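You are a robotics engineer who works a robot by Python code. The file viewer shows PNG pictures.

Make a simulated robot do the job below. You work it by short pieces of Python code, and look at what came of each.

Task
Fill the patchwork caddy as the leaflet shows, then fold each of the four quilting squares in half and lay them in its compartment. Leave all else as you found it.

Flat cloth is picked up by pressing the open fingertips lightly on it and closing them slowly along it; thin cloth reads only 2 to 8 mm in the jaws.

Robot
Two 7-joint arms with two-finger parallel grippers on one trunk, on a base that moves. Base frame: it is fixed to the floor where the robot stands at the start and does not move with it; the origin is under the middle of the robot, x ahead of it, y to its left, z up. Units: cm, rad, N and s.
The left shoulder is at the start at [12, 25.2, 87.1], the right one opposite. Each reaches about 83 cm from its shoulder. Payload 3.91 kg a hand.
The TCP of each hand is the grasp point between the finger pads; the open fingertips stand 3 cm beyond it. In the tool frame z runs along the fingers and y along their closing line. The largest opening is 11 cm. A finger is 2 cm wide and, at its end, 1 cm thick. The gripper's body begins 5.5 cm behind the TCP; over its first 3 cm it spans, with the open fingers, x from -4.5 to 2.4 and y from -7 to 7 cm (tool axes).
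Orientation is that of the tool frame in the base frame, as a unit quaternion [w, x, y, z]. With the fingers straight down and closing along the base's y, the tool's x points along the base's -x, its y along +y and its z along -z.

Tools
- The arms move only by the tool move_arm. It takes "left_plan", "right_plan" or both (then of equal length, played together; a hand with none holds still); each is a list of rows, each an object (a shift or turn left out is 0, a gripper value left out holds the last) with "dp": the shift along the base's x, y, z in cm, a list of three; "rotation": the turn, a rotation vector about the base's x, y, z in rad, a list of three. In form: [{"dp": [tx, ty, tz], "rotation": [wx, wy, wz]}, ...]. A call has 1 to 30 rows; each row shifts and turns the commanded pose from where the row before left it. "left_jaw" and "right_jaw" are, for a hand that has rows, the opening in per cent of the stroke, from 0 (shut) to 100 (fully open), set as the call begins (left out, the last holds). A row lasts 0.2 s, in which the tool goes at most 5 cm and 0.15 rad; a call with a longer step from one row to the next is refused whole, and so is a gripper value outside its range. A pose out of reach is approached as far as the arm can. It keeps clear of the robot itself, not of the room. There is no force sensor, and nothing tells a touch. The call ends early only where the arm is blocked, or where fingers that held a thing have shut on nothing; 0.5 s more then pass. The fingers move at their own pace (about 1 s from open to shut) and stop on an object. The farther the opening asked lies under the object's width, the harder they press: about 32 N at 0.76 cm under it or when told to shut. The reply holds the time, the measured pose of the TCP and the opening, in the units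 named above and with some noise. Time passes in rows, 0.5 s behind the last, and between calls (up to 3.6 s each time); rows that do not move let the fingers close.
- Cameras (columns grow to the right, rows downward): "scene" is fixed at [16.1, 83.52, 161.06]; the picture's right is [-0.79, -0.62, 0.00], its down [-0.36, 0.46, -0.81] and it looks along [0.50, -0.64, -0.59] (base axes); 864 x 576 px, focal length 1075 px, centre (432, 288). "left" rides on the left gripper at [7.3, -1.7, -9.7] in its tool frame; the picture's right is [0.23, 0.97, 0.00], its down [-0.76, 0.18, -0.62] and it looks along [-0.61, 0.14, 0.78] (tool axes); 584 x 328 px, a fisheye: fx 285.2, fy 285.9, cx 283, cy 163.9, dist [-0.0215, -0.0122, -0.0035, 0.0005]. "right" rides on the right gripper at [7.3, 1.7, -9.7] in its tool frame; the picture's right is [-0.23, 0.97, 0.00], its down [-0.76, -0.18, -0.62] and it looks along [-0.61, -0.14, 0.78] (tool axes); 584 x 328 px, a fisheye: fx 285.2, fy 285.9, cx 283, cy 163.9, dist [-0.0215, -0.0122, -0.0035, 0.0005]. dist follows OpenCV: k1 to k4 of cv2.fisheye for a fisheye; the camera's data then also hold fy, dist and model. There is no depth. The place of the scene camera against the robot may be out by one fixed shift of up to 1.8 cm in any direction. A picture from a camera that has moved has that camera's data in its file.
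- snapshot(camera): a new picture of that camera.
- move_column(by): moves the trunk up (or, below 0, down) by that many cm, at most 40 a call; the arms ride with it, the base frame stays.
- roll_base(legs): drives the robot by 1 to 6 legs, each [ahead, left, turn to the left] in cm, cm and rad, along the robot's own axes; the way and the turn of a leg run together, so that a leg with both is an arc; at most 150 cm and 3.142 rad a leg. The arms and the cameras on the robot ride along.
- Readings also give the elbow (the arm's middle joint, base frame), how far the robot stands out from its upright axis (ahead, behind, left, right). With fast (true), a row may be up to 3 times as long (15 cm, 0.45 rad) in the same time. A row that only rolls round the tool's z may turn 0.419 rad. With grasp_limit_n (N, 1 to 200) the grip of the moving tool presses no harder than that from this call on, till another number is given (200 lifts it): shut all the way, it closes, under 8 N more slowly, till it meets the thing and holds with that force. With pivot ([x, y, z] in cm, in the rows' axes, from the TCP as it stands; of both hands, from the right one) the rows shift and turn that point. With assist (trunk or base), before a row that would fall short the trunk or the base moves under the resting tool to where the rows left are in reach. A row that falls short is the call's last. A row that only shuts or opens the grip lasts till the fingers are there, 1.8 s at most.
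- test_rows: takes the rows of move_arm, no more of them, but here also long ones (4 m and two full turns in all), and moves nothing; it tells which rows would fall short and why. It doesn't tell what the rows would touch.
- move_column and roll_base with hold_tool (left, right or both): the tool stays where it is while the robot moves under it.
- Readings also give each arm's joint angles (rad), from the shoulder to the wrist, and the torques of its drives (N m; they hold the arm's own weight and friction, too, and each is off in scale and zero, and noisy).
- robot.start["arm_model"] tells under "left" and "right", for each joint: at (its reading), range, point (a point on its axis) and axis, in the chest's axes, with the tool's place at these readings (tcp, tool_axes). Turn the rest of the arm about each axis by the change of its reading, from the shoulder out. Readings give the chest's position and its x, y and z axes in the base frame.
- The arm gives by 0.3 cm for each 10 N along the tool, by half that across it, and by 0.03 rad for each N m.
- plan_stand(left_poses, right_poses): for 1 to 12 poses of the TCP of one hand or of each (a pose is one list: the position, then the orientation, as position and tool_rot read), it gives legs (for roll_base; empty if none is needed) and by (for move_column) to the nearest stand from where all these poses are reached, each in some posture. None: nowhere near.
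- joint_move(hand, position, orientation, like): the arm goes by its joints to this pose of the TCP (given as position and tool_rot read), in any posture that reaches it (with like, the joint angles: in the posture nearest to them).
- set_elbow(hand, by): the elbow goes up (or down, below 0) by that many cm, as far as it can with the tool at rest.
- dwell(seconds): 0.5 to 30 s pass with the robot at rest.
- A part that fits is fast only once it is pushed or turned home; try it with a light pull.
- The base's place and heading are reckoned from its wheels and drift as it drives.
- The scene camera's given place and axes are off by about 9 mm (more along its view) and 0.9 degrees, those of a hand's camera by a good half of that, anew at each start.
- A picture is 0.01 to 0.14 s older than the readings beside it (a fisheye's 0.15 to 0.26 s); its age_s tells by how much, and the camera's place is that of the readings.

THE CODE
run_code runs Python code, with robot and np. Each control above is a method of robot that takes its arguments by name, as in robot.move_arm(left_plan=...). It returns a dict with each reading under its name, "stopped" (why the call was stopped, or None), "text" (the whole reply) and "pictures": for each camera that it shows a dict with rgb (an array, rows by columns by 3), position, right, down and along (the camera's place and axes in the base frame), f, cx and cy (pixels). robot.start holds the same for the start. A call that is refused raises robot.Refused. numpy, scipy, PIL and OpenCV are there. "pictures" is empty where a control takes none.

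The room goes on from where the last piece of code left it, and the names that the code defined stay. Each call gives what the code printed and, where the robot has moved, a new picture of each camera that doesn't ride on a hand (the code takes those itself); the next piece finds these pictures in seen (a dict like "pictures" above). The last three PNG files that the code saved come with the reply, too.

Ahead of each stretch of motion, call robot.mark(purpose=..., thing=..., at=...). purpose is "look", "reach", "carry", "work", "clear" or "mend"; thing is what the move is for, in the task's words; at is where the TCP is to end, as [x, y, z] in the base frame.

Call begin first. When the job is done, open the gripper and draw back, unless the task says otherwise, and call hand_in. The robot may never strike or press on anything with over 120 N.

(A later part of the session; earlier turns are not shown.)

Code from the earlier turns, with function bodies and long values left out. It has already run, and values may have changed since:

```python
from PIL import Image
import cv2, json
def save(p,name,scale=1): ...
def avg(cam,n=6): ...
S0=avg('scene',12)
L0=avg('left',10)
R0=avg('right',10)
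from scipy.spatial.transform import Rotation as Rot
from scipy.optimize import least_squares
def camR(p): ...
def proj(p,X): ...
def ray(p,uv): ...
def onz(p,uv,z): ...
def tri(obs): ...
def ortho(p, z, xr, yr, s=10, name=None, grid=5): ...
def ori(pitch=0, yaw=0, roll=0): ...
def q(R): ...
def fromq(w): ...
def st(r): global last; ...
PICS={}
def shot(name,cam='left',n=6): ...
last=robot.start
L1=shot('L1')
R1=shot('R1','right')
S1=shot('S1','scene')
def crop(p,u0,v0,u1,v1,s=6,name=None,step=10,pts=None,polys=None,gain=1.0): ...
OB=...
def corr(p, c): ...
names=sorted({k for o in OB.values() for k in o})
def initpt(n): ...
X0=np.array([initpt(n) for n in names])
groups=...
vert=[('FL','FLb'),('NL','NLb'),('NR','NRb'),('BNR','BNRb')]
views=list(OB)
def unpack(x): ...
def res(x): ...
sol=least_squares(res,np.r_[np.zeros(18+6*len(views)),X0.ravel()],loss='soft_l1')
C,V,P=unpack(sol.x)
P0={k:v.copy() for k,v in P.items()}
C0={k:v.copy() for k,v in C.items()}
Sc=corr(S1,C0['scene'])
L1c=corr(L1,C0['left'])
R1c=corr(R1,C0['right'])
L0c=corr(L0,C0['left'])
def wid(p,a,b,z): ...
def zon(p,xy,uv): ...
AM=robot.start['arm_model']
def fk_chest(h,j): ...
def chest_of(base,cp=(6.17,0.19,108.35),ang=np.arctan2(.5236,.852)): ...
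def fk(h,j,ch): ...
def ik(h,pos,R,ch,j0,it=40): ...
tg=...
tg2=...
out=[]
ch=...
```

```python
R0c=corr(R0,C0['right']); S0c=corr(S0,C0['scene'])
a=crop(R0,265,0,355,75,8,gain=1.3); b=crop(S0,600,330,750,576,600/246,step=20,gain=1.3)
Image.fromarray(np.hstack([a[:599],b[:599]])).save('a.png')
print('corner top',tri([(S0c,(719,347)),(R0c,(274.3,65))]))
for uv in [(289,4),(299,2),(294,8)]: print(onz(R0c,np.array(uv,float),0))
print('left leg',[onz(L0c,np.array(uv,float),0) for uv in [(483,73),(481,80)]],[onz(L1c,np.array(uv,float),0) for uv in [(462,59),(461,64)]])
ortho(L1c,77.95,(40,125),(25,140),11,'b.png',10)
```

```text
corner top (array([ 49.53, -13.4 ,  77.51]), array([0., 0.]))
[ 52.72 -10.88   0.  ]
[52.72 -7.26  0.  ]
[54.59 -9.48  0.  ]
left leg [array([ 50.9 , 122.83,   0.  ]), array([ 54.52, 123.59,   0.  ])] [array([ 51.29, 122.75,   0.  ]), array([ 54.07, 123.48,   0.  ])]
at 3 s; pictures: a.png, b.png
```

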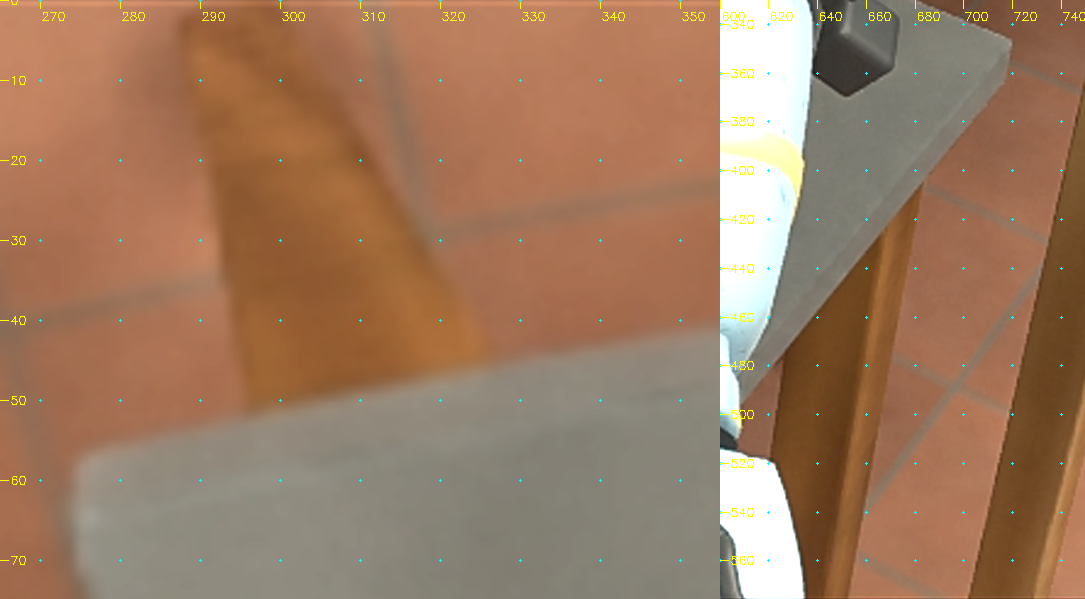

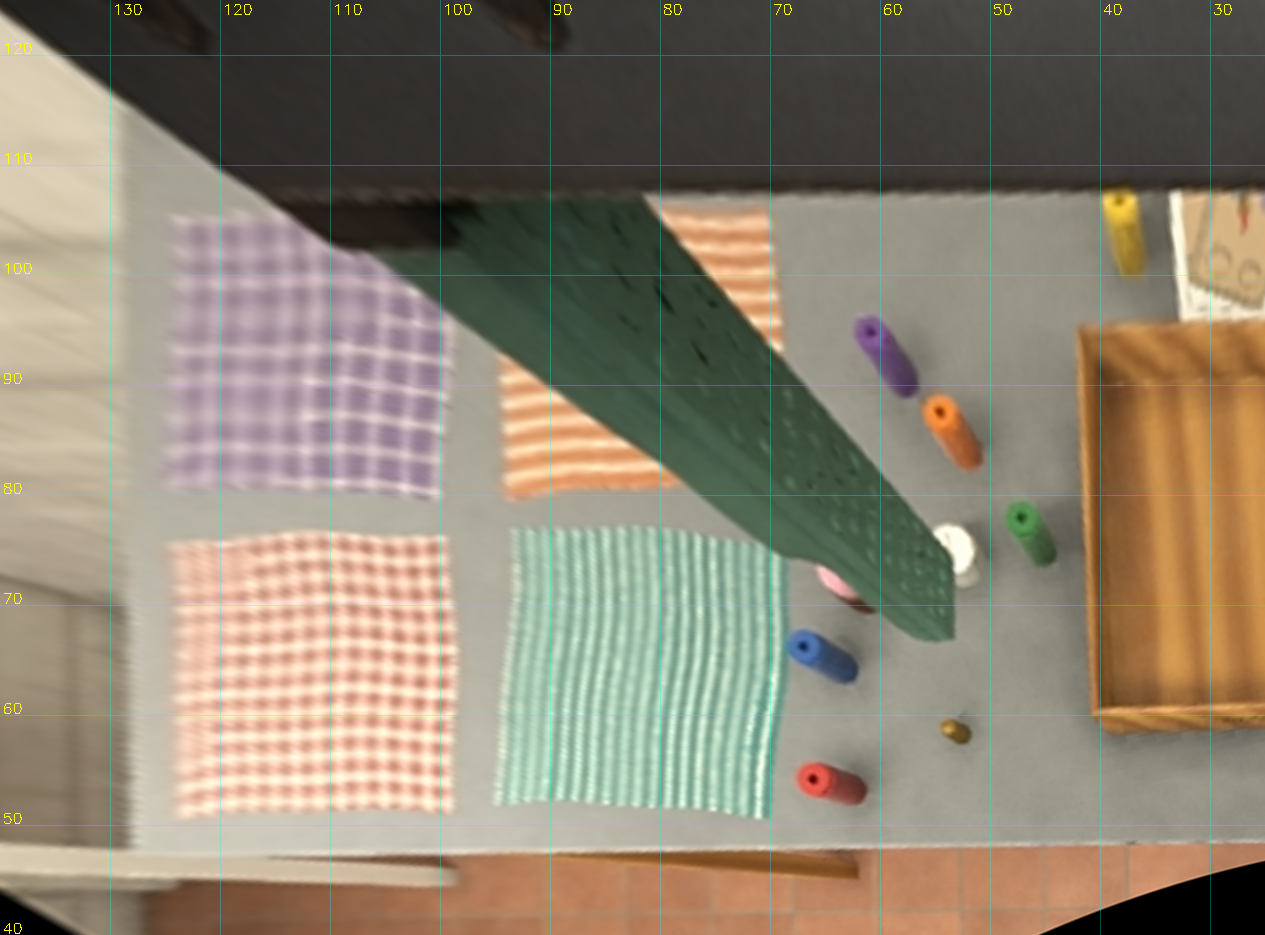

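```python
def leg_to(x,y,h):
    b=last['robot x, y, heading']; d=Rot.from_euler('z',-b[2]).apply([x-b[0],y-b[1],0])[:2]; t=h-b[2]
    if abs(t)<1e-3: return [float(d[0]),float(d[1]),float(t)]
    Vm=np.array([[np.sin(t)/t,-(1-np.cos(t))/t],[(1-np.cos(t))/t,np.sin(t)/t]])
    a=np.linalg.solve(Vm,d); return [float(a[0]),float(a[1]),float(t)]
lg=leg_to(24.8,7.5,-0.27); print(lg)
r=robot.roll_base(legs=[lg]); st(r)
L2=shot('L2');R2=shot('R2','right');S2=shot('S2','scene')
save(L2,'l.png',2);save(R2,'r.png',2)
```

```text
[23.97048062766921, 11.010089619170317, -0.274]
t 5.2 stopped None
left [79.52, 20.45, 116.03] [-0.001, 0.139, 0.99, 0.001] w 11.0 j [2.669, 0.77, -1.51, 1.545, 1.983, -2.011, 0.876] elb [65.9, 44.3, 120.99]
right [68.0, -16.85, 114.43] [0.0, 0.135, 0.991, -0.003] w 11.0 j [2.499, 0.443, -1.288, 1.543, -1.215, 2.009, -1.92] elb [49.7, -37.49, 119.6]
base [24.89, 7.96, -0.277] chest [30.49, 6.32, 108.34] [0.8194, -0.232, -0.5242] out [54.0, 31.0, 53.0, 45.0] [-33.7, 17.8]
at 5 s; pictures: scene, l.png, r.png
```

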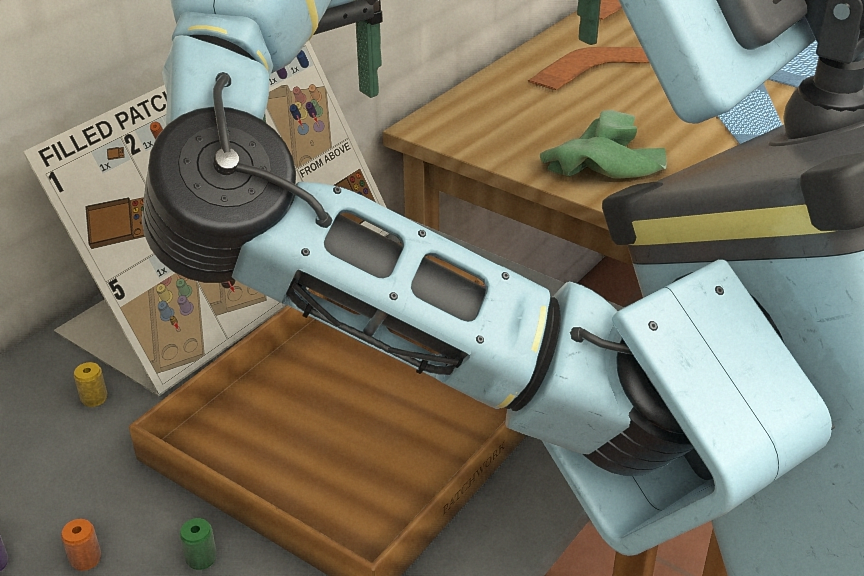

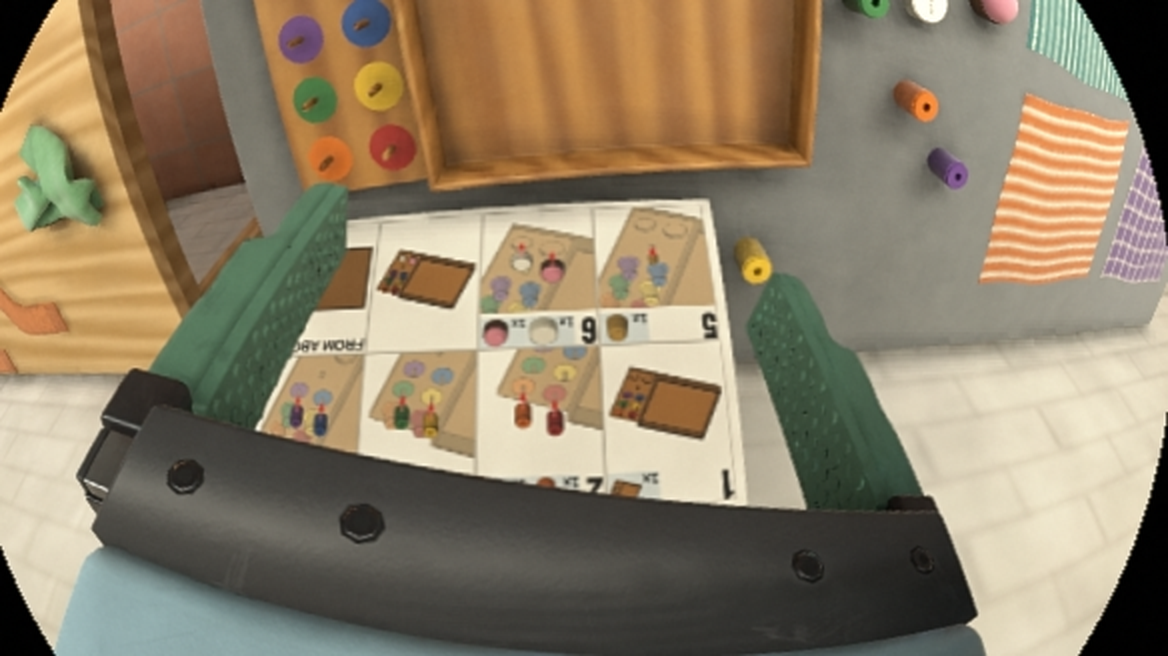

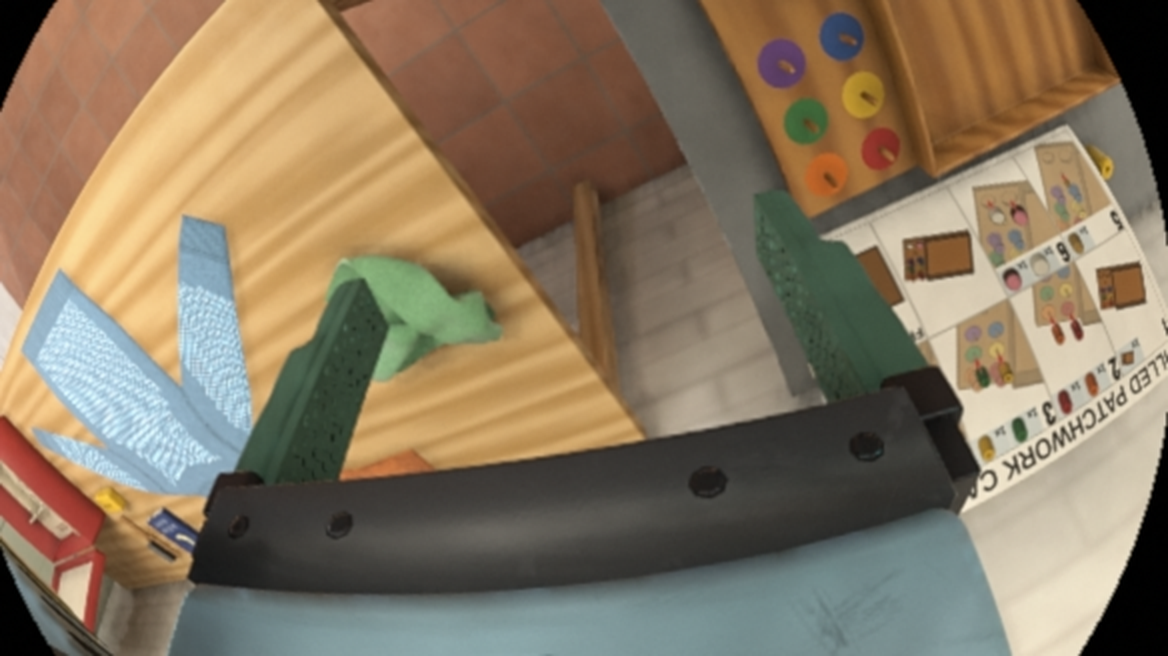

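```python
from scipy.ndimage import map_coordinates, gaussian_filter
def circ(c,r,n=48,ax=None,a0=0,a1=2*np.pi):
    t=np.linspace(a0,a1,n+1); P_=np.stack([r*np.cos(t),r*np.sin(t),0*t],-1)
    if ax is not None: P_=P_@ax.T
    return np.array(c)+P_
def ca_fix(rgb,eR,eB,c=(291.5,163.5)):
    o=rgb.astype(np.float32).copy()
    for ch_,e in [(0,eR),(2,eB)]:
        M=np.float32([[1+e,0,-e*c[0]],[0,1+e,-e*c[1]]])
        o[...,ch_]=cv2.warpAffine(o[...,ch_],M,(rgb.shape[1],rgb.shape[0]),flags=cv2.INTER_CUBIC|cv2.WARP_INVERSE_MAP,borderMode=cv2.BORDER_REPLICATE)
    return o
for nm in ['L1','L2','R1','R2']:
    im=PICS[nm]['rgb']; yy,xx=np.mgrid[:328,:584]; m=(np.hypot(xx-283,yy-164)<280)&(yy>4)&(yy<322)
    hp=lambda a:gaussian_filter(a,.7)-gaussian_filter(a,2)
    es=np.linspace(-.006,.006,25); out=[]
    for c in [0,2]:
        sc=[]
        for e in es:
            o=ca_fix(im,e,e); a=hp(o[...,c])[m];b=hp(o[...,1])[m]; sc.append((a*b).sum()/np.sqrt((a*a).sum()*(b*b).sum()))
        out.append(es[np.argmax(sc)])
    print(nm,[round(o,4) for o in out])
L2c=corr(L2,C0['left'])
COL=['orange','red','green','yellow','purple','blue']
polys=[proj(L2c,circ(P0['d_'+c],2.2)) for c in COL]+[proj(L2c,circ(P0['h_'+c],1.42)) for c in COL]
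a=crop(L2,130,0,240,110,8,polys=polys);b=crop(L2,360,0,520,150,880/150,polys=polys)
Image.fromarray(np.hstack([a[:879],b[:879]])).save('a.png')
```

```text
L1 [np.float64(0.0), np.float64(0.0)]
L2 [np.float64(0.0), np.float64(0.0)]
R1 [np.float64(0.0), np.float64(0.0)]
R2 [np.float64(0.0), np.float64(0.0)]
at 5 s; pictures: a.png
```

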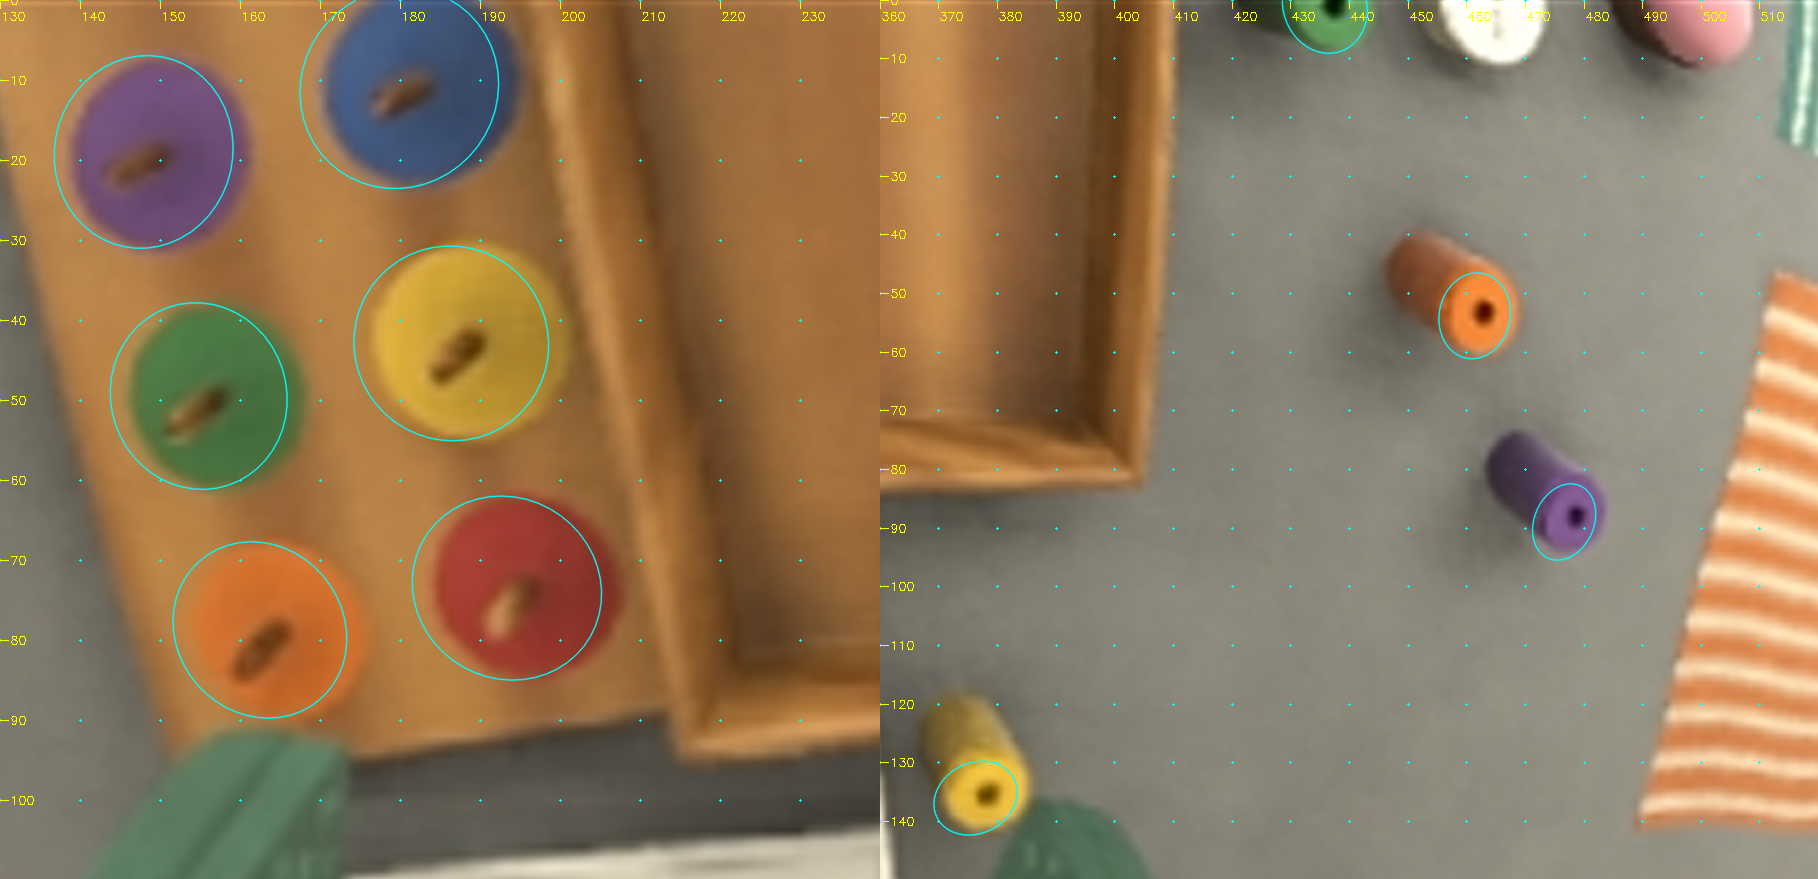

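```python
from scipy.spatial.transform import Slerp
from scipy.ndimage import gaussian_filter1d
def pose(h): return np.array(last[h+'_position'],float),fromq(last[h+'_tool_rot'])
def dense(h,wps,rnd=2.0,start=None):
    p0,R0_=start if start is not None else pose(h)
    ps=[p0]+[np.array(w[0],float) for w in wps]; Rs=[R0_]
    for w in wps: Rs.append(w[1] if w[1] is not None else Rs[-1])
    seg=[max(np.linalg.norm(ps[i+1]-ps[i]),(Rs[i+1]*Rs[i].inv()).magnitude()*36,1e-4) for i in range(len(wps))]
    s=np.r_[0,np.cumsum(seg)]; N=600; u=np.linspace(0,s[-1],N)
    Pp=np.stack([np.interp(u,s,[p[k] for p in ps]) for k in range(3)],1)
    if rnd>0 and len(wps)>1:
        sg=min(rnd/(s[-1]/N),N/8); k=int(4*sg)+1
        ext=np.vstack([2*Pp[0]-Pp[k:0:-1],Pp,2*Pp[-1]-Pp[-2:-k-2:-1]])
        Pp=gaussian_filter1d(ext,sg,axis=0)[k:k+N]
    return u,Pp,Slerp(s,Rot.concatenate(Rs))
def prof(n):
    if n<=2: return np.linspace(0,1,n+1)
    t=(np.arange(n)+.5); ramp=min(2.5,n/2); v=np.minimum(1,np.minimum(t,n-t)/ramp); return np.r_[0,np.cumsum(v)]/v.sum()
def nrows(Lh,v):
    for n in range(1,200):
        if np.diff(prof(n)).max()*Lh<=v: return n
def rows(d,n):
    u,Pp,sl=d; s=np.clip(prof(n)*u[-1],0,u[-1]); Pk=np.stack([np.interp(s,u,Pp[:,k]) for k in range(3)],1); Rk=sl(s)
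    return [{'dp':(Pk[i+1]-Pk[i]).round(4).tolist(),'rotation':(Rk[i+1]*Rk[i].inv()).as_rotvec().round(5).tolist()} for i in range(n)]
def go(left=None,right=None,v=4.6,rnd=2.0,test=False,quiet=False,**kw):
    ds={h:dense(h,w,rnd) for h,w in [('left',left),('right',right)] if w is not None}
    n=max(nrows(d[0][-1],v) for d in ds.values())
    pl={h+'_plan':rows(d,n) for h,d in ds.items()}
    if test:
        t=robot.test_rows(**pl)['text']; print(n,'rows:',t); return t
    r=robot.move_arm(**pl,**kw); st(r); return r
def jaw(w): return float(np.clip(w/11*100,0,100))
print(last['left_tool_rot'],q(ori(0,-16)))
RL=ori(0,-16)
wl=[((83.6,52.5,88.5),RL)]
wr=[((58,-27,111),ori(0,-16))]
go(left=[((82.5,45,96),RL)]+wl,right=wr,test=True)
```

```text
[-0.001, 0.139, 0.99, 0.001] [0.0, 0.13917310096006544, 0.9902680687415704, 0.0]
12 rows: every row is in reach
at 5 s; pictures: scene
```

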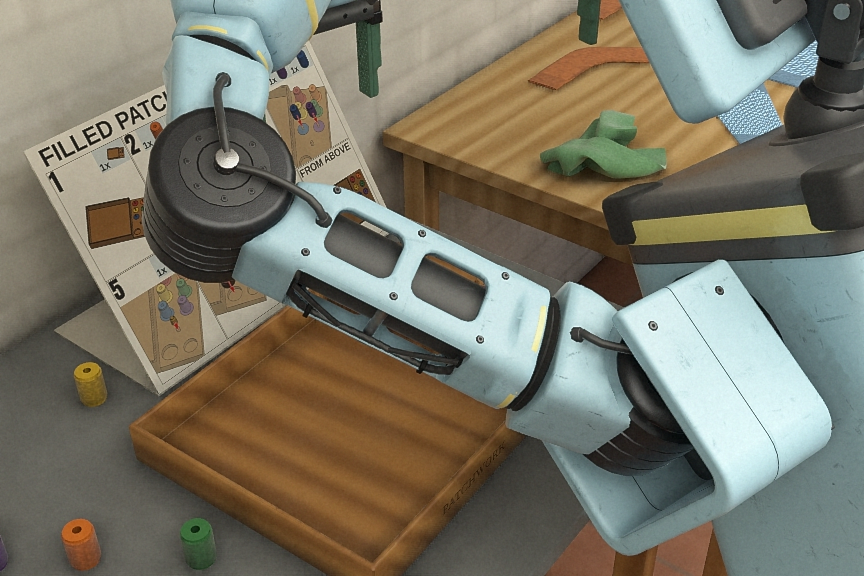

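```python
robot.mark(purpose='reach',thing='orange spool',at=[83.6,52.5,82.6])
go(left=[((82.5,46,96),RL)]+wl,right=wr,left_jaw=jaw(5.6))
L3=shot('L3'); L3c=corr(L3,C0['left'])
off=np.array([0.1,0.45,0])
polys=[proj(L3c,circ(P0['h_'+c]+off,1.42)) for c in COL]+[proj(L3c,circ(P0['h_'+c]+off-[0,0,4.1],1.42)) for c in COL]
crop(L3,0,0,584,328,3,'a.png',step=20,polys=polys)
```

```text
t 8.0 stopped None
left [83.54, 52.53, 88.49] [-0.001, 0.141, 0.99, 0.002] w 5.58 j [2.225, 1.48, -1.681, 1.553, 1.578, -1.569, 0.066] elb [53.71, 60.11, 107.6]
right [57.97, -27.06, 111.0] [0.001, 0.139, 0.99, -0.001] w 11.0 j [2.608, 0.908, -1.44, 1.958, -1.079, 1.915, -1.981] elb [37.81, -47.28, 118.3]
base [24.93, 7.97, -0.277] chest [30.45, 6.32, 108.36] [0.8199, -0.2321, -0.5234] out [49.0, 31.0, 66.0, 57.0] [-33.7, 17.8]
at 8 s; pictures: scene, a.png
```

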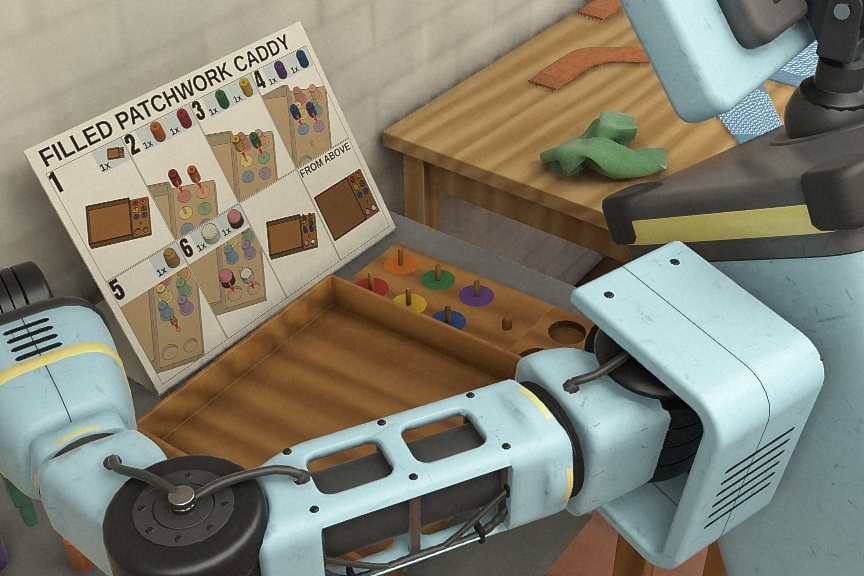

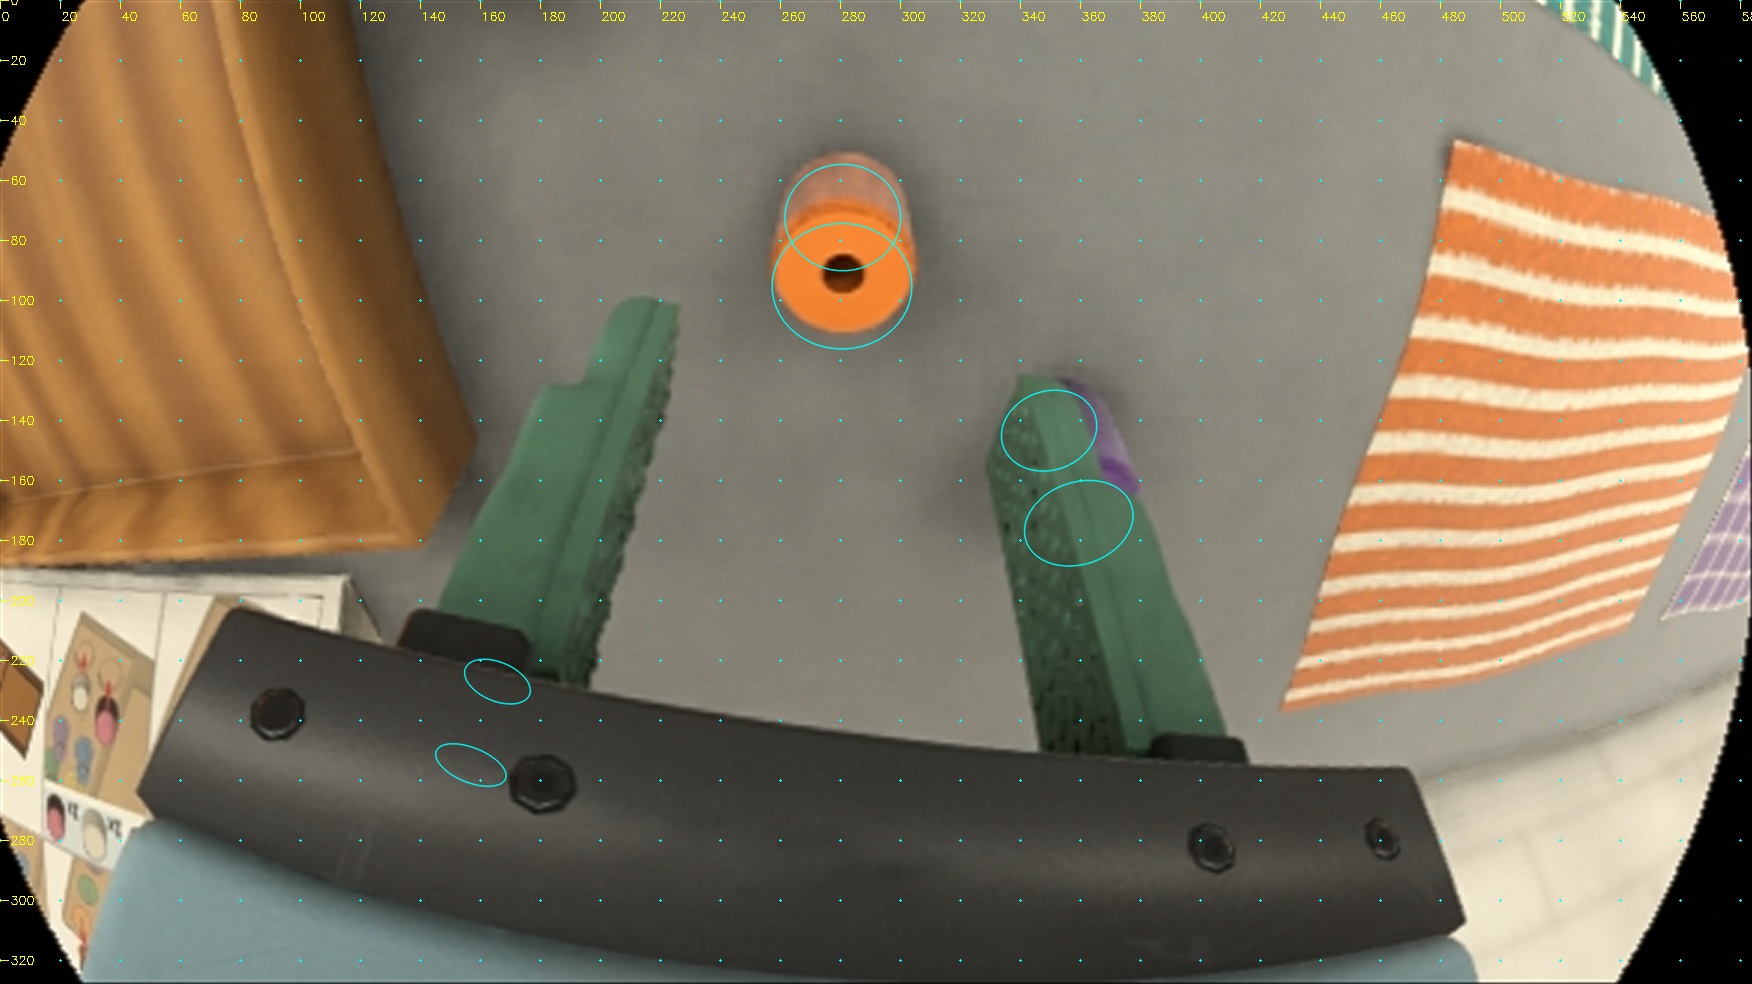

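```python
def toolpose(p):
    r=p['r'];h=p['cam']; return np.array(r[h+'_position'],float),fromq(r[h+'_tool_rot'])
def cam_in_tool(p):
    t,R_=toolpose(p); Rm=R_.as_matrix(); return (p['position']-t)@Rm, camR(p)@Rm
for n in ['L0','L1','L2','L3']: print(n,cam_in_tool(PICS[n])[0],cam_in_tool(PICS[n])[1].round(4).tolist())
def mk_nom(h):
    xs=[cam_in_tool(p) for p in PICS.values() if p['cam']==h]
    M=Rot.from_matrix([x[1] for x in xs]).mean().as_matrix(); p0=[p for p in PICS.values() if p['cam']==h][0]
    d={k:p0[k] for k in ['f','fy','cx','cy','dist']}; d.update(position=np.mean([x[0] for x in xs],0),right=M[0],down=M[1],along=M[2]); return d
NOM={h:mk_nom(h) for h in ['left','right']}
def fing(w,s):
    y=s*w/2
    return [np.array([[1,y,-2],[1,y,3],[-1,y,3],[-1,y,-2]]),np.array([[1,y,3],[1,y+s,3],[1,y+s,0]])]
def dens(pl,n=8): return np.vstack([np.linspace(pl[i],pl[i+1],n) for i in range(len(pl)-1)])
ims=[]
for nm,w,boxes in [('L3',5.58,[(175,85,245,175),(315,110,385,200)]),('L2',11,[(120,80,190,170),(360,125,430,215)])]:
    for cam in [NOM['left'],corr(NOM['left'],C0['left'])]:
        polys=[proj(cam,dens(pl)) for s in [-1,1] for pl in fing(w,s)]
        ims.append(np.hstack([crop(PICS[nm],*b,6,polys=polys,gain=1.4) for b in boxes]))
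Image.fromarray(np.vstack([np.hstack(ims[:2]),np.hstack(ims[2:])])).save('a.png')
crop(L3,245,40,320,120,12,'b.png',step=5)
```

```text
L0 [ 7.24 -1.66 -9.77] [[0.2283, 0.9736, -0.0002], [-0.7598, 0.1781, -0.6253], [-0.6088, 0.1429, 0.7804]]
L1 [ 7.27 -1.67 -9.77] [[0.2281, 0.9736, 0.0008], [-0.7592, 0.1784, -0.626], [-0.6096, 0.1421, 0.7798]]
L2 [ 7.26 -1.67 -9.76] [[0.2274, 0.9738, -0.0019], [-0.7603, 0.1763, -0.6252], [-0.6084, 0.1437, 0.7805]]
L3 [ 7.27 -1.67 -9.76] [[0.2278, 0.9737, -0.0015], [-0.7614, 0.1772, -0.6236], [-0.607, 0.1432, 0.7817]]
at 8 s; pictures: a.png, b.png
```

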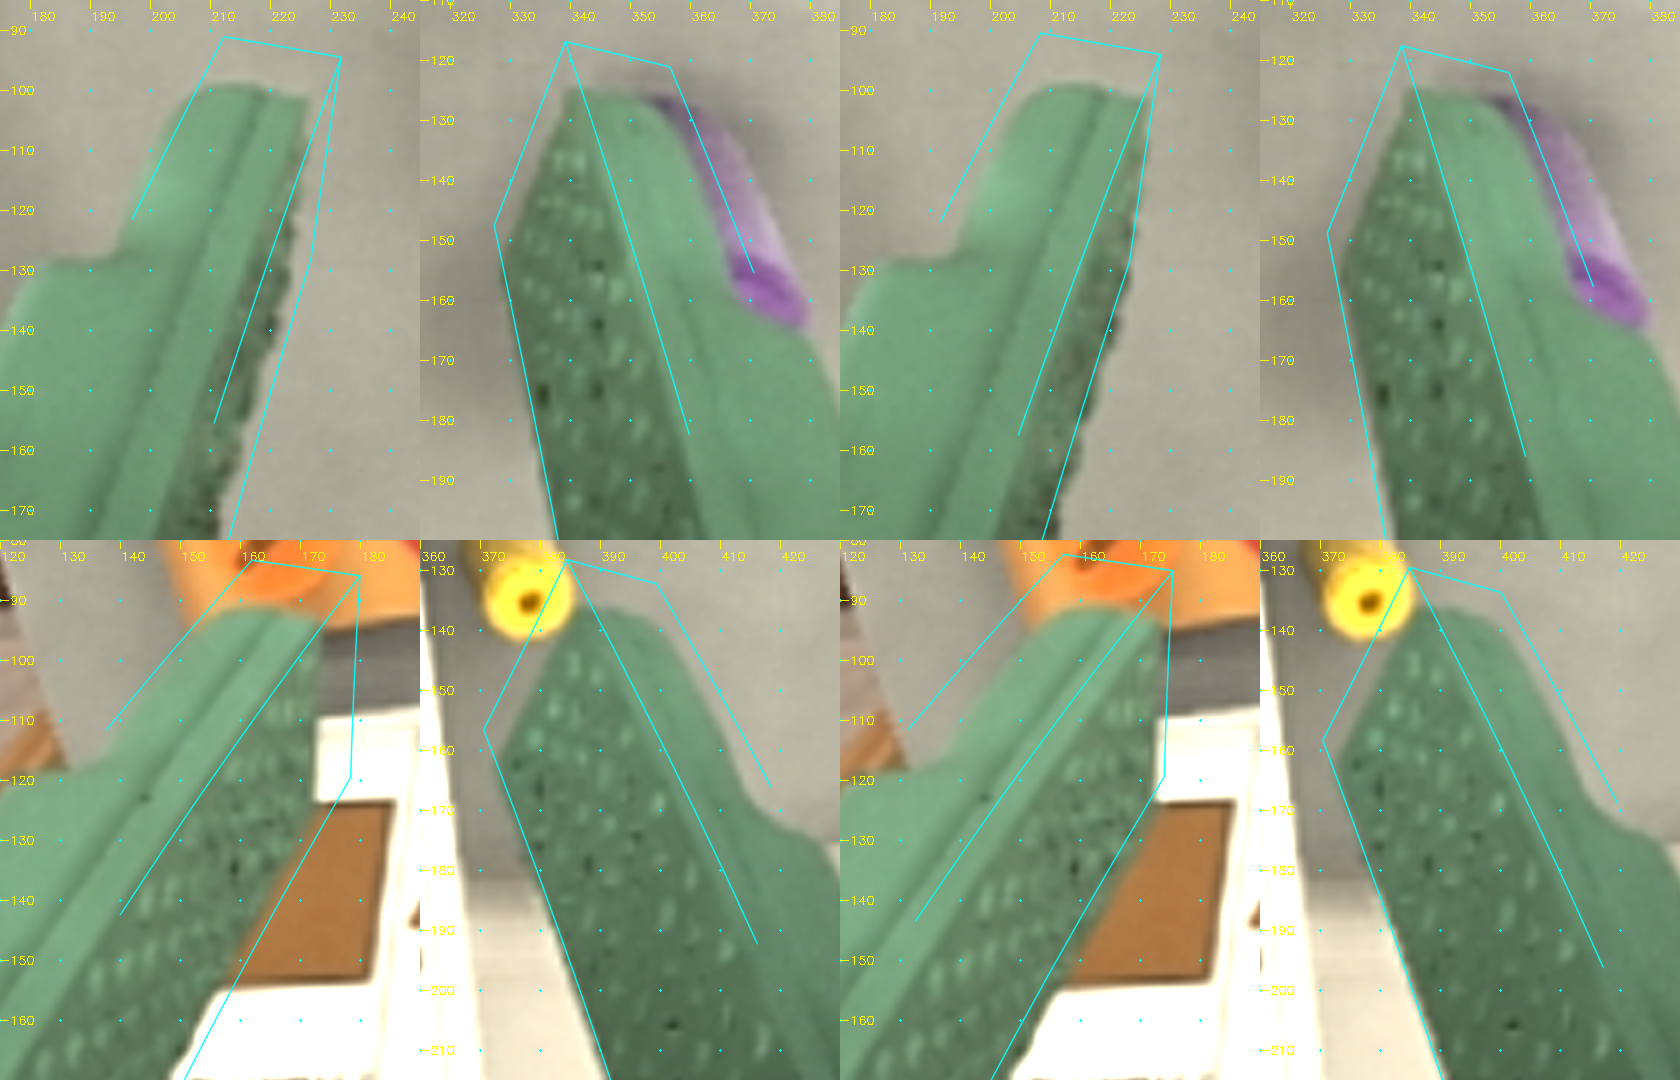

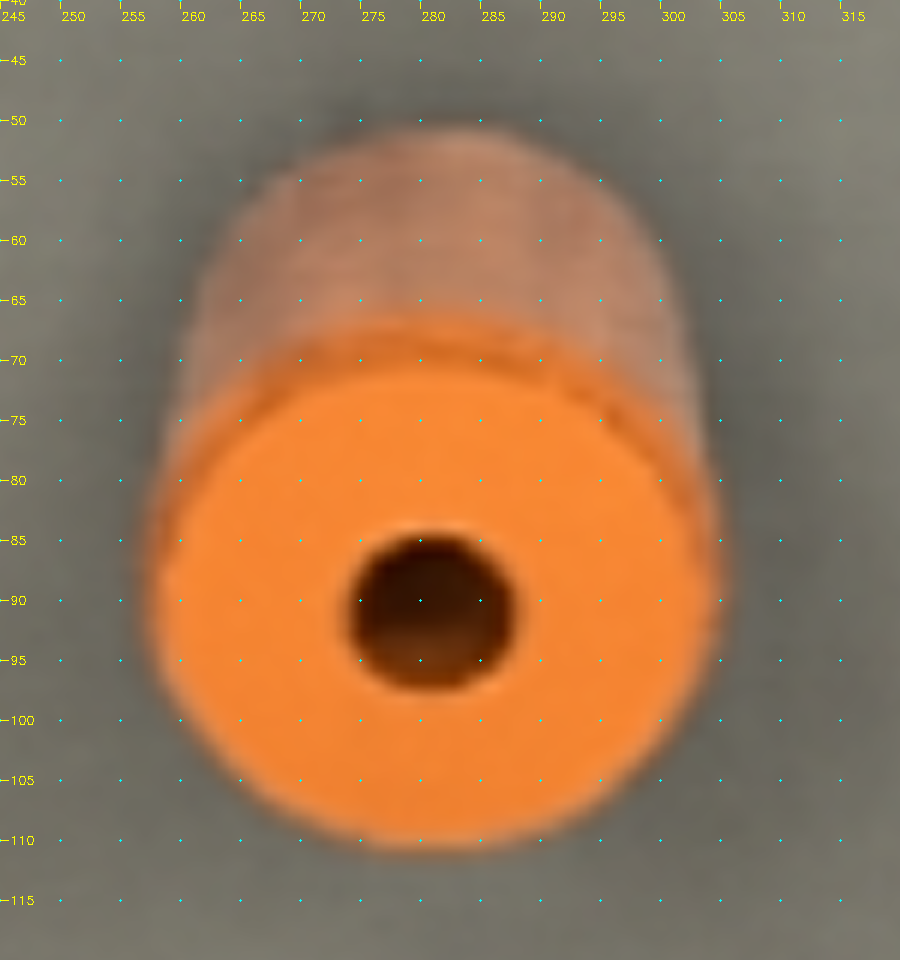

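```python
def sample(img,uv):
    return np.stack([map_coordinates(img[...,c].astype(float),[uv[...,1],uv[...,0]],order=3,mode='nearest') for c in range(3)],-1)
def edges(img,uv,nrm,k=3.0,minc=12):
    t=np.arange(-k-1.5,k+1.51,.25); pr=sample(img,uv[:,None,:]+t[None,:,None]*nrm[:,None,:])
    g=np.linalg.norm(gaussian_filter1d(pr,2.4,axis=1,order=1),axis=-1)*4
    g[:,:6]=0;g[:,-6:]=0
    i=g.argmax(1); ar=np.arange(len(uv)); ok=(i>6)&(i<len(t)-7)&(g[ar,i]>minc/2.5)
    i=np.clip(i,7,len(t)-8); a,b,c=g[ar,i-1],g[ar,i],g[ar,i+1]; d=t[i]+.25*.5*(a-c)/np.minimum(a-2*b+c,-1e-6)
    H_,W_=img.shape[:2]; ok&=(uv[:,0]>3)&(uv[:,0]<W_-4)&(uv[:,1]>2)&(uv[:,1]<H_-4)
    e=uv+d[:,None]*nrm
    return e,ok,sample(img,e-2*nrm),sample(img,e+2*nrm)
def circ_edges(p,c,r,k=3,n=48,ax=None,minc=12):
    X=circ(c,r,n,ax)[:-1]; uv=proj(p,X); tg=np.roll(uv,-1,0)-np.roll(uv,1,0); nr=np.stack([tg[:,1],-tg[:,0]],1); nr/=np.linalg.norm(nr,axis=1,keepdims=True)
    nr*=np.sign(((uv-uv.mean(0))*nr).sum())
    e,ok,ci,co=edges(p['rgb'],uv,nr,k,minc)
    return dict(u=(X-np.array(c))/r,e=e,n=nr,ok=ok,ci=ci,co=co)
def hsv(c): return cv2.cvtColor(np.clip(c,0,255).astype(np.uint8)[None],cv2.COLOR_RGB2HSV)[0].astype(float)
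HUE=dict(orange=12,red=2,green=58,yellow=23,purple=142,blue=108)
def disc_edges(p,c,col,r=2.2,k=3):
    E=circ_edges(p,c,r,k); hi,ho=hsv(E['ci']),hsv(E['co'])
    dh=np.abs((hi[:,0]-HUE[col]+90)%180-90)
    E['ok']&=(dh<dict(orange=3,red=6,yellow=4).get(col,18))&(np.abs(ho[:,0]-15.5)<4.5)&(ho[:,1]>100)&(hi[:,1]>50)
    return E
def fit_circle(p,c,r,E,free='xyr'):
    c=np.array(c,float); ok=E['ok']
    def un(x):
        cc=c.copy();rr=r
        for f,v in zip(free,x):
            if f=='r': rr=r+v
            else: cc['xyz'.index(f)]+=v
        return cc,rr
    def f(x):
        cc,rr=un(x); return ((proj(p,cc+rr*E['u'][ok])-E['e'][ok])*E['n'][ok]).sum(1)
    s=least_squares(f,np.zeros(len(free)),loss='cauchy',f_scale=.4); return un(s.x)+(np.sqrt(np.median(s.fun**2)),ok.sum())
DOB={}
for nm,of in [('S1',0),('R1',0),('L2',1),('R2',1)]:
    p=corr(PICS[nm],C0[PICS[nm]['cam']])
    for col in COL:
        c=P0['d_'+col]+of*np.array([0,.45,0]); 
        for k in [3,2]:
            E=disc_edges(p,c,col,2.2,k)
            if E['ok'].sum()<14: break
            c,rr,rms,n=fit_circle(p,c,2.2,E)
        else:
            print(nm,col,c,round(rr,3),round(rms,2),n); DOB[nm,col]=E
HOB={}
E=circ_edges(L3c,onz(L3c,np.array([281,91.2]),82.05),.43); print(fit_circle(L3c,onz(L3c,np.array([281,91.2]),82.05),.43,E))
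```

```text
S1 orange [88.43 -1.62 79.51] 2.18 0.1 47
S1 red [88.17  4.59 79.51] 2.194 0.08 25
S1 green [82.63 -1.82 79.51] 2.177 0.07 45
S1 yellow [82.4   4.32 79.51] 2.185 0.06 26
S1 purple [76.86 -2.08 79.51] 2.186 0.1 38
S1 blue [76.6   4.08 79.51] 2.171 0.08 24
R1 orange [88.57 -1.63 79.51] 2.179 0.1 44
R1 red [88.32  4.59 79.51] 2.154 0.08 44
R1 green [82.75 -1.85 79.51] 2.147 0.08 43
R1 yellow [82.47  4.39 79.51] 2.221 0.06 28
R1 purple [76.91 -2.08 79.51] 2.175 0.07 43
R1 blue [76.63  4.21 79.51] 2.239 0.07 17
L2 orange [88.5  -1.13 79.51] 2.172 0.08 39
L2 red [88.22  5.05 79.51] 2.163 0.1 47
L2 green [82.75 -1.39 79.51] 2.16 0.06 48
L2 yellow [82.45  4.76 79.51] 2.186 0.08 44
L2 purple [76.99 -1.65 79.51] 2.182 0.06 48
L2 blue [76.67  4.51 79.51] 2.162 0.04 36
R2 orange [88.61 -1.23 79.51] 2.178 0.1 46
R2 red [88.3   4.93 79.51] 2.147 0.04 45
R2 green [82.85 -1.51 79.51] 2.146 0.05 48
R2 yellow [82.54  4.66 79.51] 2.2 0.06 46
R2 purple [77.09 -1.78 79.51] 2.172 0.04 48
R2 blue [76.78  4.36 79.51] 2.145 0.06 48
(array([83.31, 52.59, 82.05]), np.float64(0.4259180256142342), np.float64(0.12049725701842595), np.int64(48))
at 8 s; pictures: none, as the robot has not moved
```

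```python
GRID=dict(purple=(0,0),green=(1,0),orange=(2,0),blue=(0,1),yellow=(1,1),red=(2,1))
OB['L2']=dict(h_orange=(462.9,53.1),h_purple=(478.7,88),h_yellow=(378.2,135.4),FL=(404.8,83.3),FR=(214.6,95.2))
OB['R2']=dict(FR=(466,87))
OB['L3']=dict(h_orange=(281.05,91.15),FL=(140.6,182.6),FLb=(159.6,146.5))
for v in OB:
    for n in list(OB[v]):
        if n[:2]=='d_': del OB[v][n]
del OB['R2']['FR']
STAND={v:0 for v in ['L0','L1','R0','R1','S1']}
FOB=[('left',(1,-1,5.58),(226.2,101.3)),('left',(1,1,5.58),(339.2,124.6)),('left',(-1,1,5.58),(328.3,156)),('left',(1,-1,11),(173.6,93)),('left',(-1,-1,11),(172.8,124.6)),('left',(1,1,11),(385,136)),('left',(-1,1,11),(373.2,163.5))]
class Pars:
    def __init__(s): s.k={};s.x=[];s.pr=[]
    def add(s,n,v,sig=None,mean=None):
        v=np.atleast_1d(np.array(v,float)); s.k[n]=slice(len(s.x),len(s.x)+len(v)); s.x+=list(v)
        if sig is not None: s.pr.append((n,np.array(v if mean is None else mean,float),np.array(sig,float)))
    def get(s,x): return {n:x[sl] for n,sl in s.k.items()}
def move_cam(p,t):
    Rz=Rot.from_euler('z',t[2]).as_matrix(); p=dict(p); c=np.array([80,20,0.])
    p['position']=c+Rz@(p['position']-c)+[t[0],t[1],0]
    for k in ['right','down','along']: p[k]=Rz@p[k]
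    return p
def peg(g,col,key='cad'):
    i,j=GRID[col]; c=g[key]; ca,sa=np.cos(c[2]),np.sin(c[2]); a,b=g['sp'][0]*(i-1),g['sp'][1]*(j-.5)
    return np.array([c[0]+ca*a-sa*b,c[1]+sa*a+ca*b,g['zb'][0]])
def viewcam(g,v):
    p=corr(PICS[v],g[PICS[v]['cam']]+g['v'+v])
    if v in STAND: p=move_cam(p,g['st0'])
    return p
CADKEY={}
def BA(verbose=True):
    views=sorted(set(OB)|{v for v,c in DOB}); names=sorted({k for o in OB.values() for k in o})
    Q=Pars()
    Q.add('scene',C0['scene'],[.015]*3+[1.3]*3,np.zeros(6))
    for h in ['left','right']: Q.add(h,C0[h],[.008]*3+[.4]*3,np.zeros(6))
    for v in views: Q.add('v'+v,np.zeros(6),[1e-5]*3+[1e-3]*3 if v[0]=='S' else [.004]*3+[.15]*3)
    Q.add('st0',[0,.4,0],[.6,.6,.01],[0,0,0]); Q.add('cad',[82.6,1.7,.043]); Q.add('sp',[5.8,6.15]); Q.add('zb',79.5); Q.add('rd',2.18)
    for k in set(CADKEY.values()): Q.add(k,[82.6,1.7,.043],[1,1,.05])
    Q.add('fz',3,.15); Q.add('fw',1,.1); Q.add('fg',0,.05)
    for n in names: Q.add(n,P0[n]+[0,.4,0])
    gs=[['FL','NL','NR','FR'],['FLb','NLb','NRb','BNRb'],['BNR','BFR','pw'],[n for n in names if n[:2]=='h_']]
    def f(x):
        g=Q.get(x); r=[(g[n]-m)/s for n,m,s in Q.pr]; cams={v:viewcam(g,v) for v in views}
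        for v in OB:
            for n,uv in OB[v].items(): r.append((proj(cams[v],g[n])-uv)/(.3 if n[:2]=='h_' else .7))
        for (v,col),E in DOB.items():
            ok=E['ok']; r.append(((proj(cams[v],peg(g,col,CADKEY.get(v,'cad'))+g['rd']*E['u'][ok])-E['e'][ok])*E['n'][ok]).sum(1)/.6)
        for gr in gs:
            z=np.array([g[n][2] for n in gr]); r.append((z-z.mean())/.03)
        r.append((g['pw'][2]-g['zb'])/.02)
        for a,b in vert: r.append((g[a][:2]-g[b][:2])/.05)
        r.append((g['post'][2]-g['zb']-1.4)/.3)
        r.append([np.dot(g['FL']-g['NL'],g['NR']-g['NL'])/30/.05]); r.append((g['FL']+g['NR']-g['NL']-g['FR'])[:2]/.05)
        for h,(sx,sy,w),uv in FOB:
            r.append((proj(corr(NOM[h],g[h]),[sx*g['fw'][0],sy*(w/2+g['fg'][0]),g['fz'][0]])-uv)/.8)
        return np.concatenate([np.ravel(a) for a in r])
    s=least_squares(f,np.array(Q.x),loss='soft_l1',x_scale='jac',max_nfev=40); g=Q.get(s.x)
    if verbose:
        print('cost',s.cost)
        for k in ['scene','left','right']+['v'+v for v in views]: print(k,np.degrees(g[k][:3]),g[k][3:])
        for k in ['st0','cad','sp','zb','rd','fz','fw','fg']+sorted(set(CADKEY.values()))+names: print(k,g[k].round(3).tolist(),end='; ')
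        print('\nfinger res',[np.round(proj(corr(NOM[h],g[h]),[sx*g['fw'][0],sy*(w/2+g['fg'][0]),g['fz'][0]])-uv,1).tolist() for h,(sx,sy,w),uv in FOB])
    return g
import time;t0=time.time();G=BA();print(time.time()-t0)
Lc=corr(L3,G['left']); print('orange seen from here',onz(Lc,np.array([281.05,91.15]),G['h_orange'][2]-G['vL3'][3:]@camR(L3)[:,2]))
```

```text
cost 58.528291134924004
scene [ 1.15 -0.17 -0.63] [-0.36  1.28  0.59]
left [ 0.11 -0.01  0.3 ] [ 0.12 -0.42  0.4 ]
right [-0.47 -0.22 -0.51] [-0.34 -0.01 -0.42]
vL0 [ 0.04 -0.    0.07] [ 0.01 -0.03 -0.01]
vL1 [-0.06 -0.06 -0.01] [0.04 0.   0.03]
vL2 [ 0.03 -0.    0.07] [ 0.04  0.03 -0.05]
vL3 [ 0.07 -0.02  0.13] [-0.07  0.02  0.07]
vR0 [-0.02  0.    0.01] [ 0.03 -0.01 -0.03]
vR1 [-0.06 -0.07 -0.04] [-0.04  0.01  0.08]
vR2 [-0.01  0.01 -0.06] [-0.03  0.   -0.1 ]
vS1 [ 0. -0. -0.] [-0.  0.  0.]
st0 [0.076, 0.5, 0.007]; cad [82.372, 1.66, 0.046]; sp [5.782, 6.182]; zb [79.291]; rd [2.174]; fz [2.959]; fw [0.946]; fg [0.046]; BFR [91.901, -4.671, 79.286]; BNR [60.003, -6.253, 79.283]; BNRb [59.994, -6.246, 77.659]; FL [89.622, 40.986, 82.391]; FLb [89.592, 40.996, 77.65]; FR [91.14, 8.747, 82.373]; NL [57.937, 39.509, 82.375]; NLb [57.927, 39.489, 77.654]; NR [59.454, 7.271, 82.368]; NRb [59.447, 7.251, 77.673]; h_blue [63.693, 63.775, 81.758]; h_green [74.487, 45.719, 81.777]; h_orange [83.173, 52.525, 81.756]; h_purple [89.753, 58.254, 81.76]; h_red [52.657, 62.894, 81.76]; h_yellow [100.83, 37.772, 81.747]; post [70.127, 1.254, 80.691]; pw [63.964, -2.498, 79.289]; thim [57.846, 53.095, 79.496]; 
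finger res [[0.6, 0.1], [0.3, 0.4], [-0.7, -1.6], [-0.0, -0.7], [-0.3, 0.1], [0.9, 0.5], [-1.2, 0.1]]
27.344112873077393
orange seen from here [83.1  52.61 81.8 ]
at 8 s; pictures: none, as the robot has not moved
```

```python
ZT=77.68
go(left=[((83.12,52.6,86),RL),((83.12,52.6,82.35),RL)],v=3,rnd=.7)
L4=shot('L4')
r=robot.move_arm(left_plan=[{}],left_jaw=0,grasp_limit_n=15); st(r)
L5=shot('L5')
Image.fromarray(np.hstack([crop(L4,190,60,370,240,4.5),crop(L5,190,60,370,240,4.5)])).save('a.png')
```

```text
t 9.3 stopped None
left [83.19, 52.56, 82.4] [0.001, 0.137, 0.991, -0.002] w 5.58 j [2.101, 1.478, -1.726, 1.55, 1.576, -1.393, 0.073] elb [53.7, 60.08, 106.7]
right [58.0, -27.05, 111.02] [0.001, 0.139, 0.99, -0.001] w 11.0 j [2.608, 0.906, -1.44, 1.958, -1.079, 1.915, -1.981] elb [37.91, -47.29, 118.41]
base [24.93, 7.97, -0.277] chest [30.45, 6.32, 108.36] [0.8198, -0.2321, -0.5235] out [48.0, 31.0, 66.0, 57.0] [-33.7, 17.8]
t 11.1 stopped None
left [83.2, 52.55, 82.38] [0.001, 0.137, 0.991, -0.001] w 2.91 j [2.101, 1.478, -1.726, 1.552, 1.574, -1.391, 0.073] elb [53.7, 60.08, 106.7]
right [58.0, -27.05, 111.01] [0.001, 0.139, 0.99, -0.001] w 11.0 j [2.608, 0.908, -1.44, 1.958, -1.079, 1.915, -1.981] elb [37.91, -47.29, 118.41]
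base [24.93, 7.97, -0.277] chest [30.45, 6.32, 108.36] [0.8198, -0.2321, -0.5235] out [48.0, 31.0, 66.0, 57.0] [-33.7, 17.8]
at 11 s; pictures: scene, a.png
```

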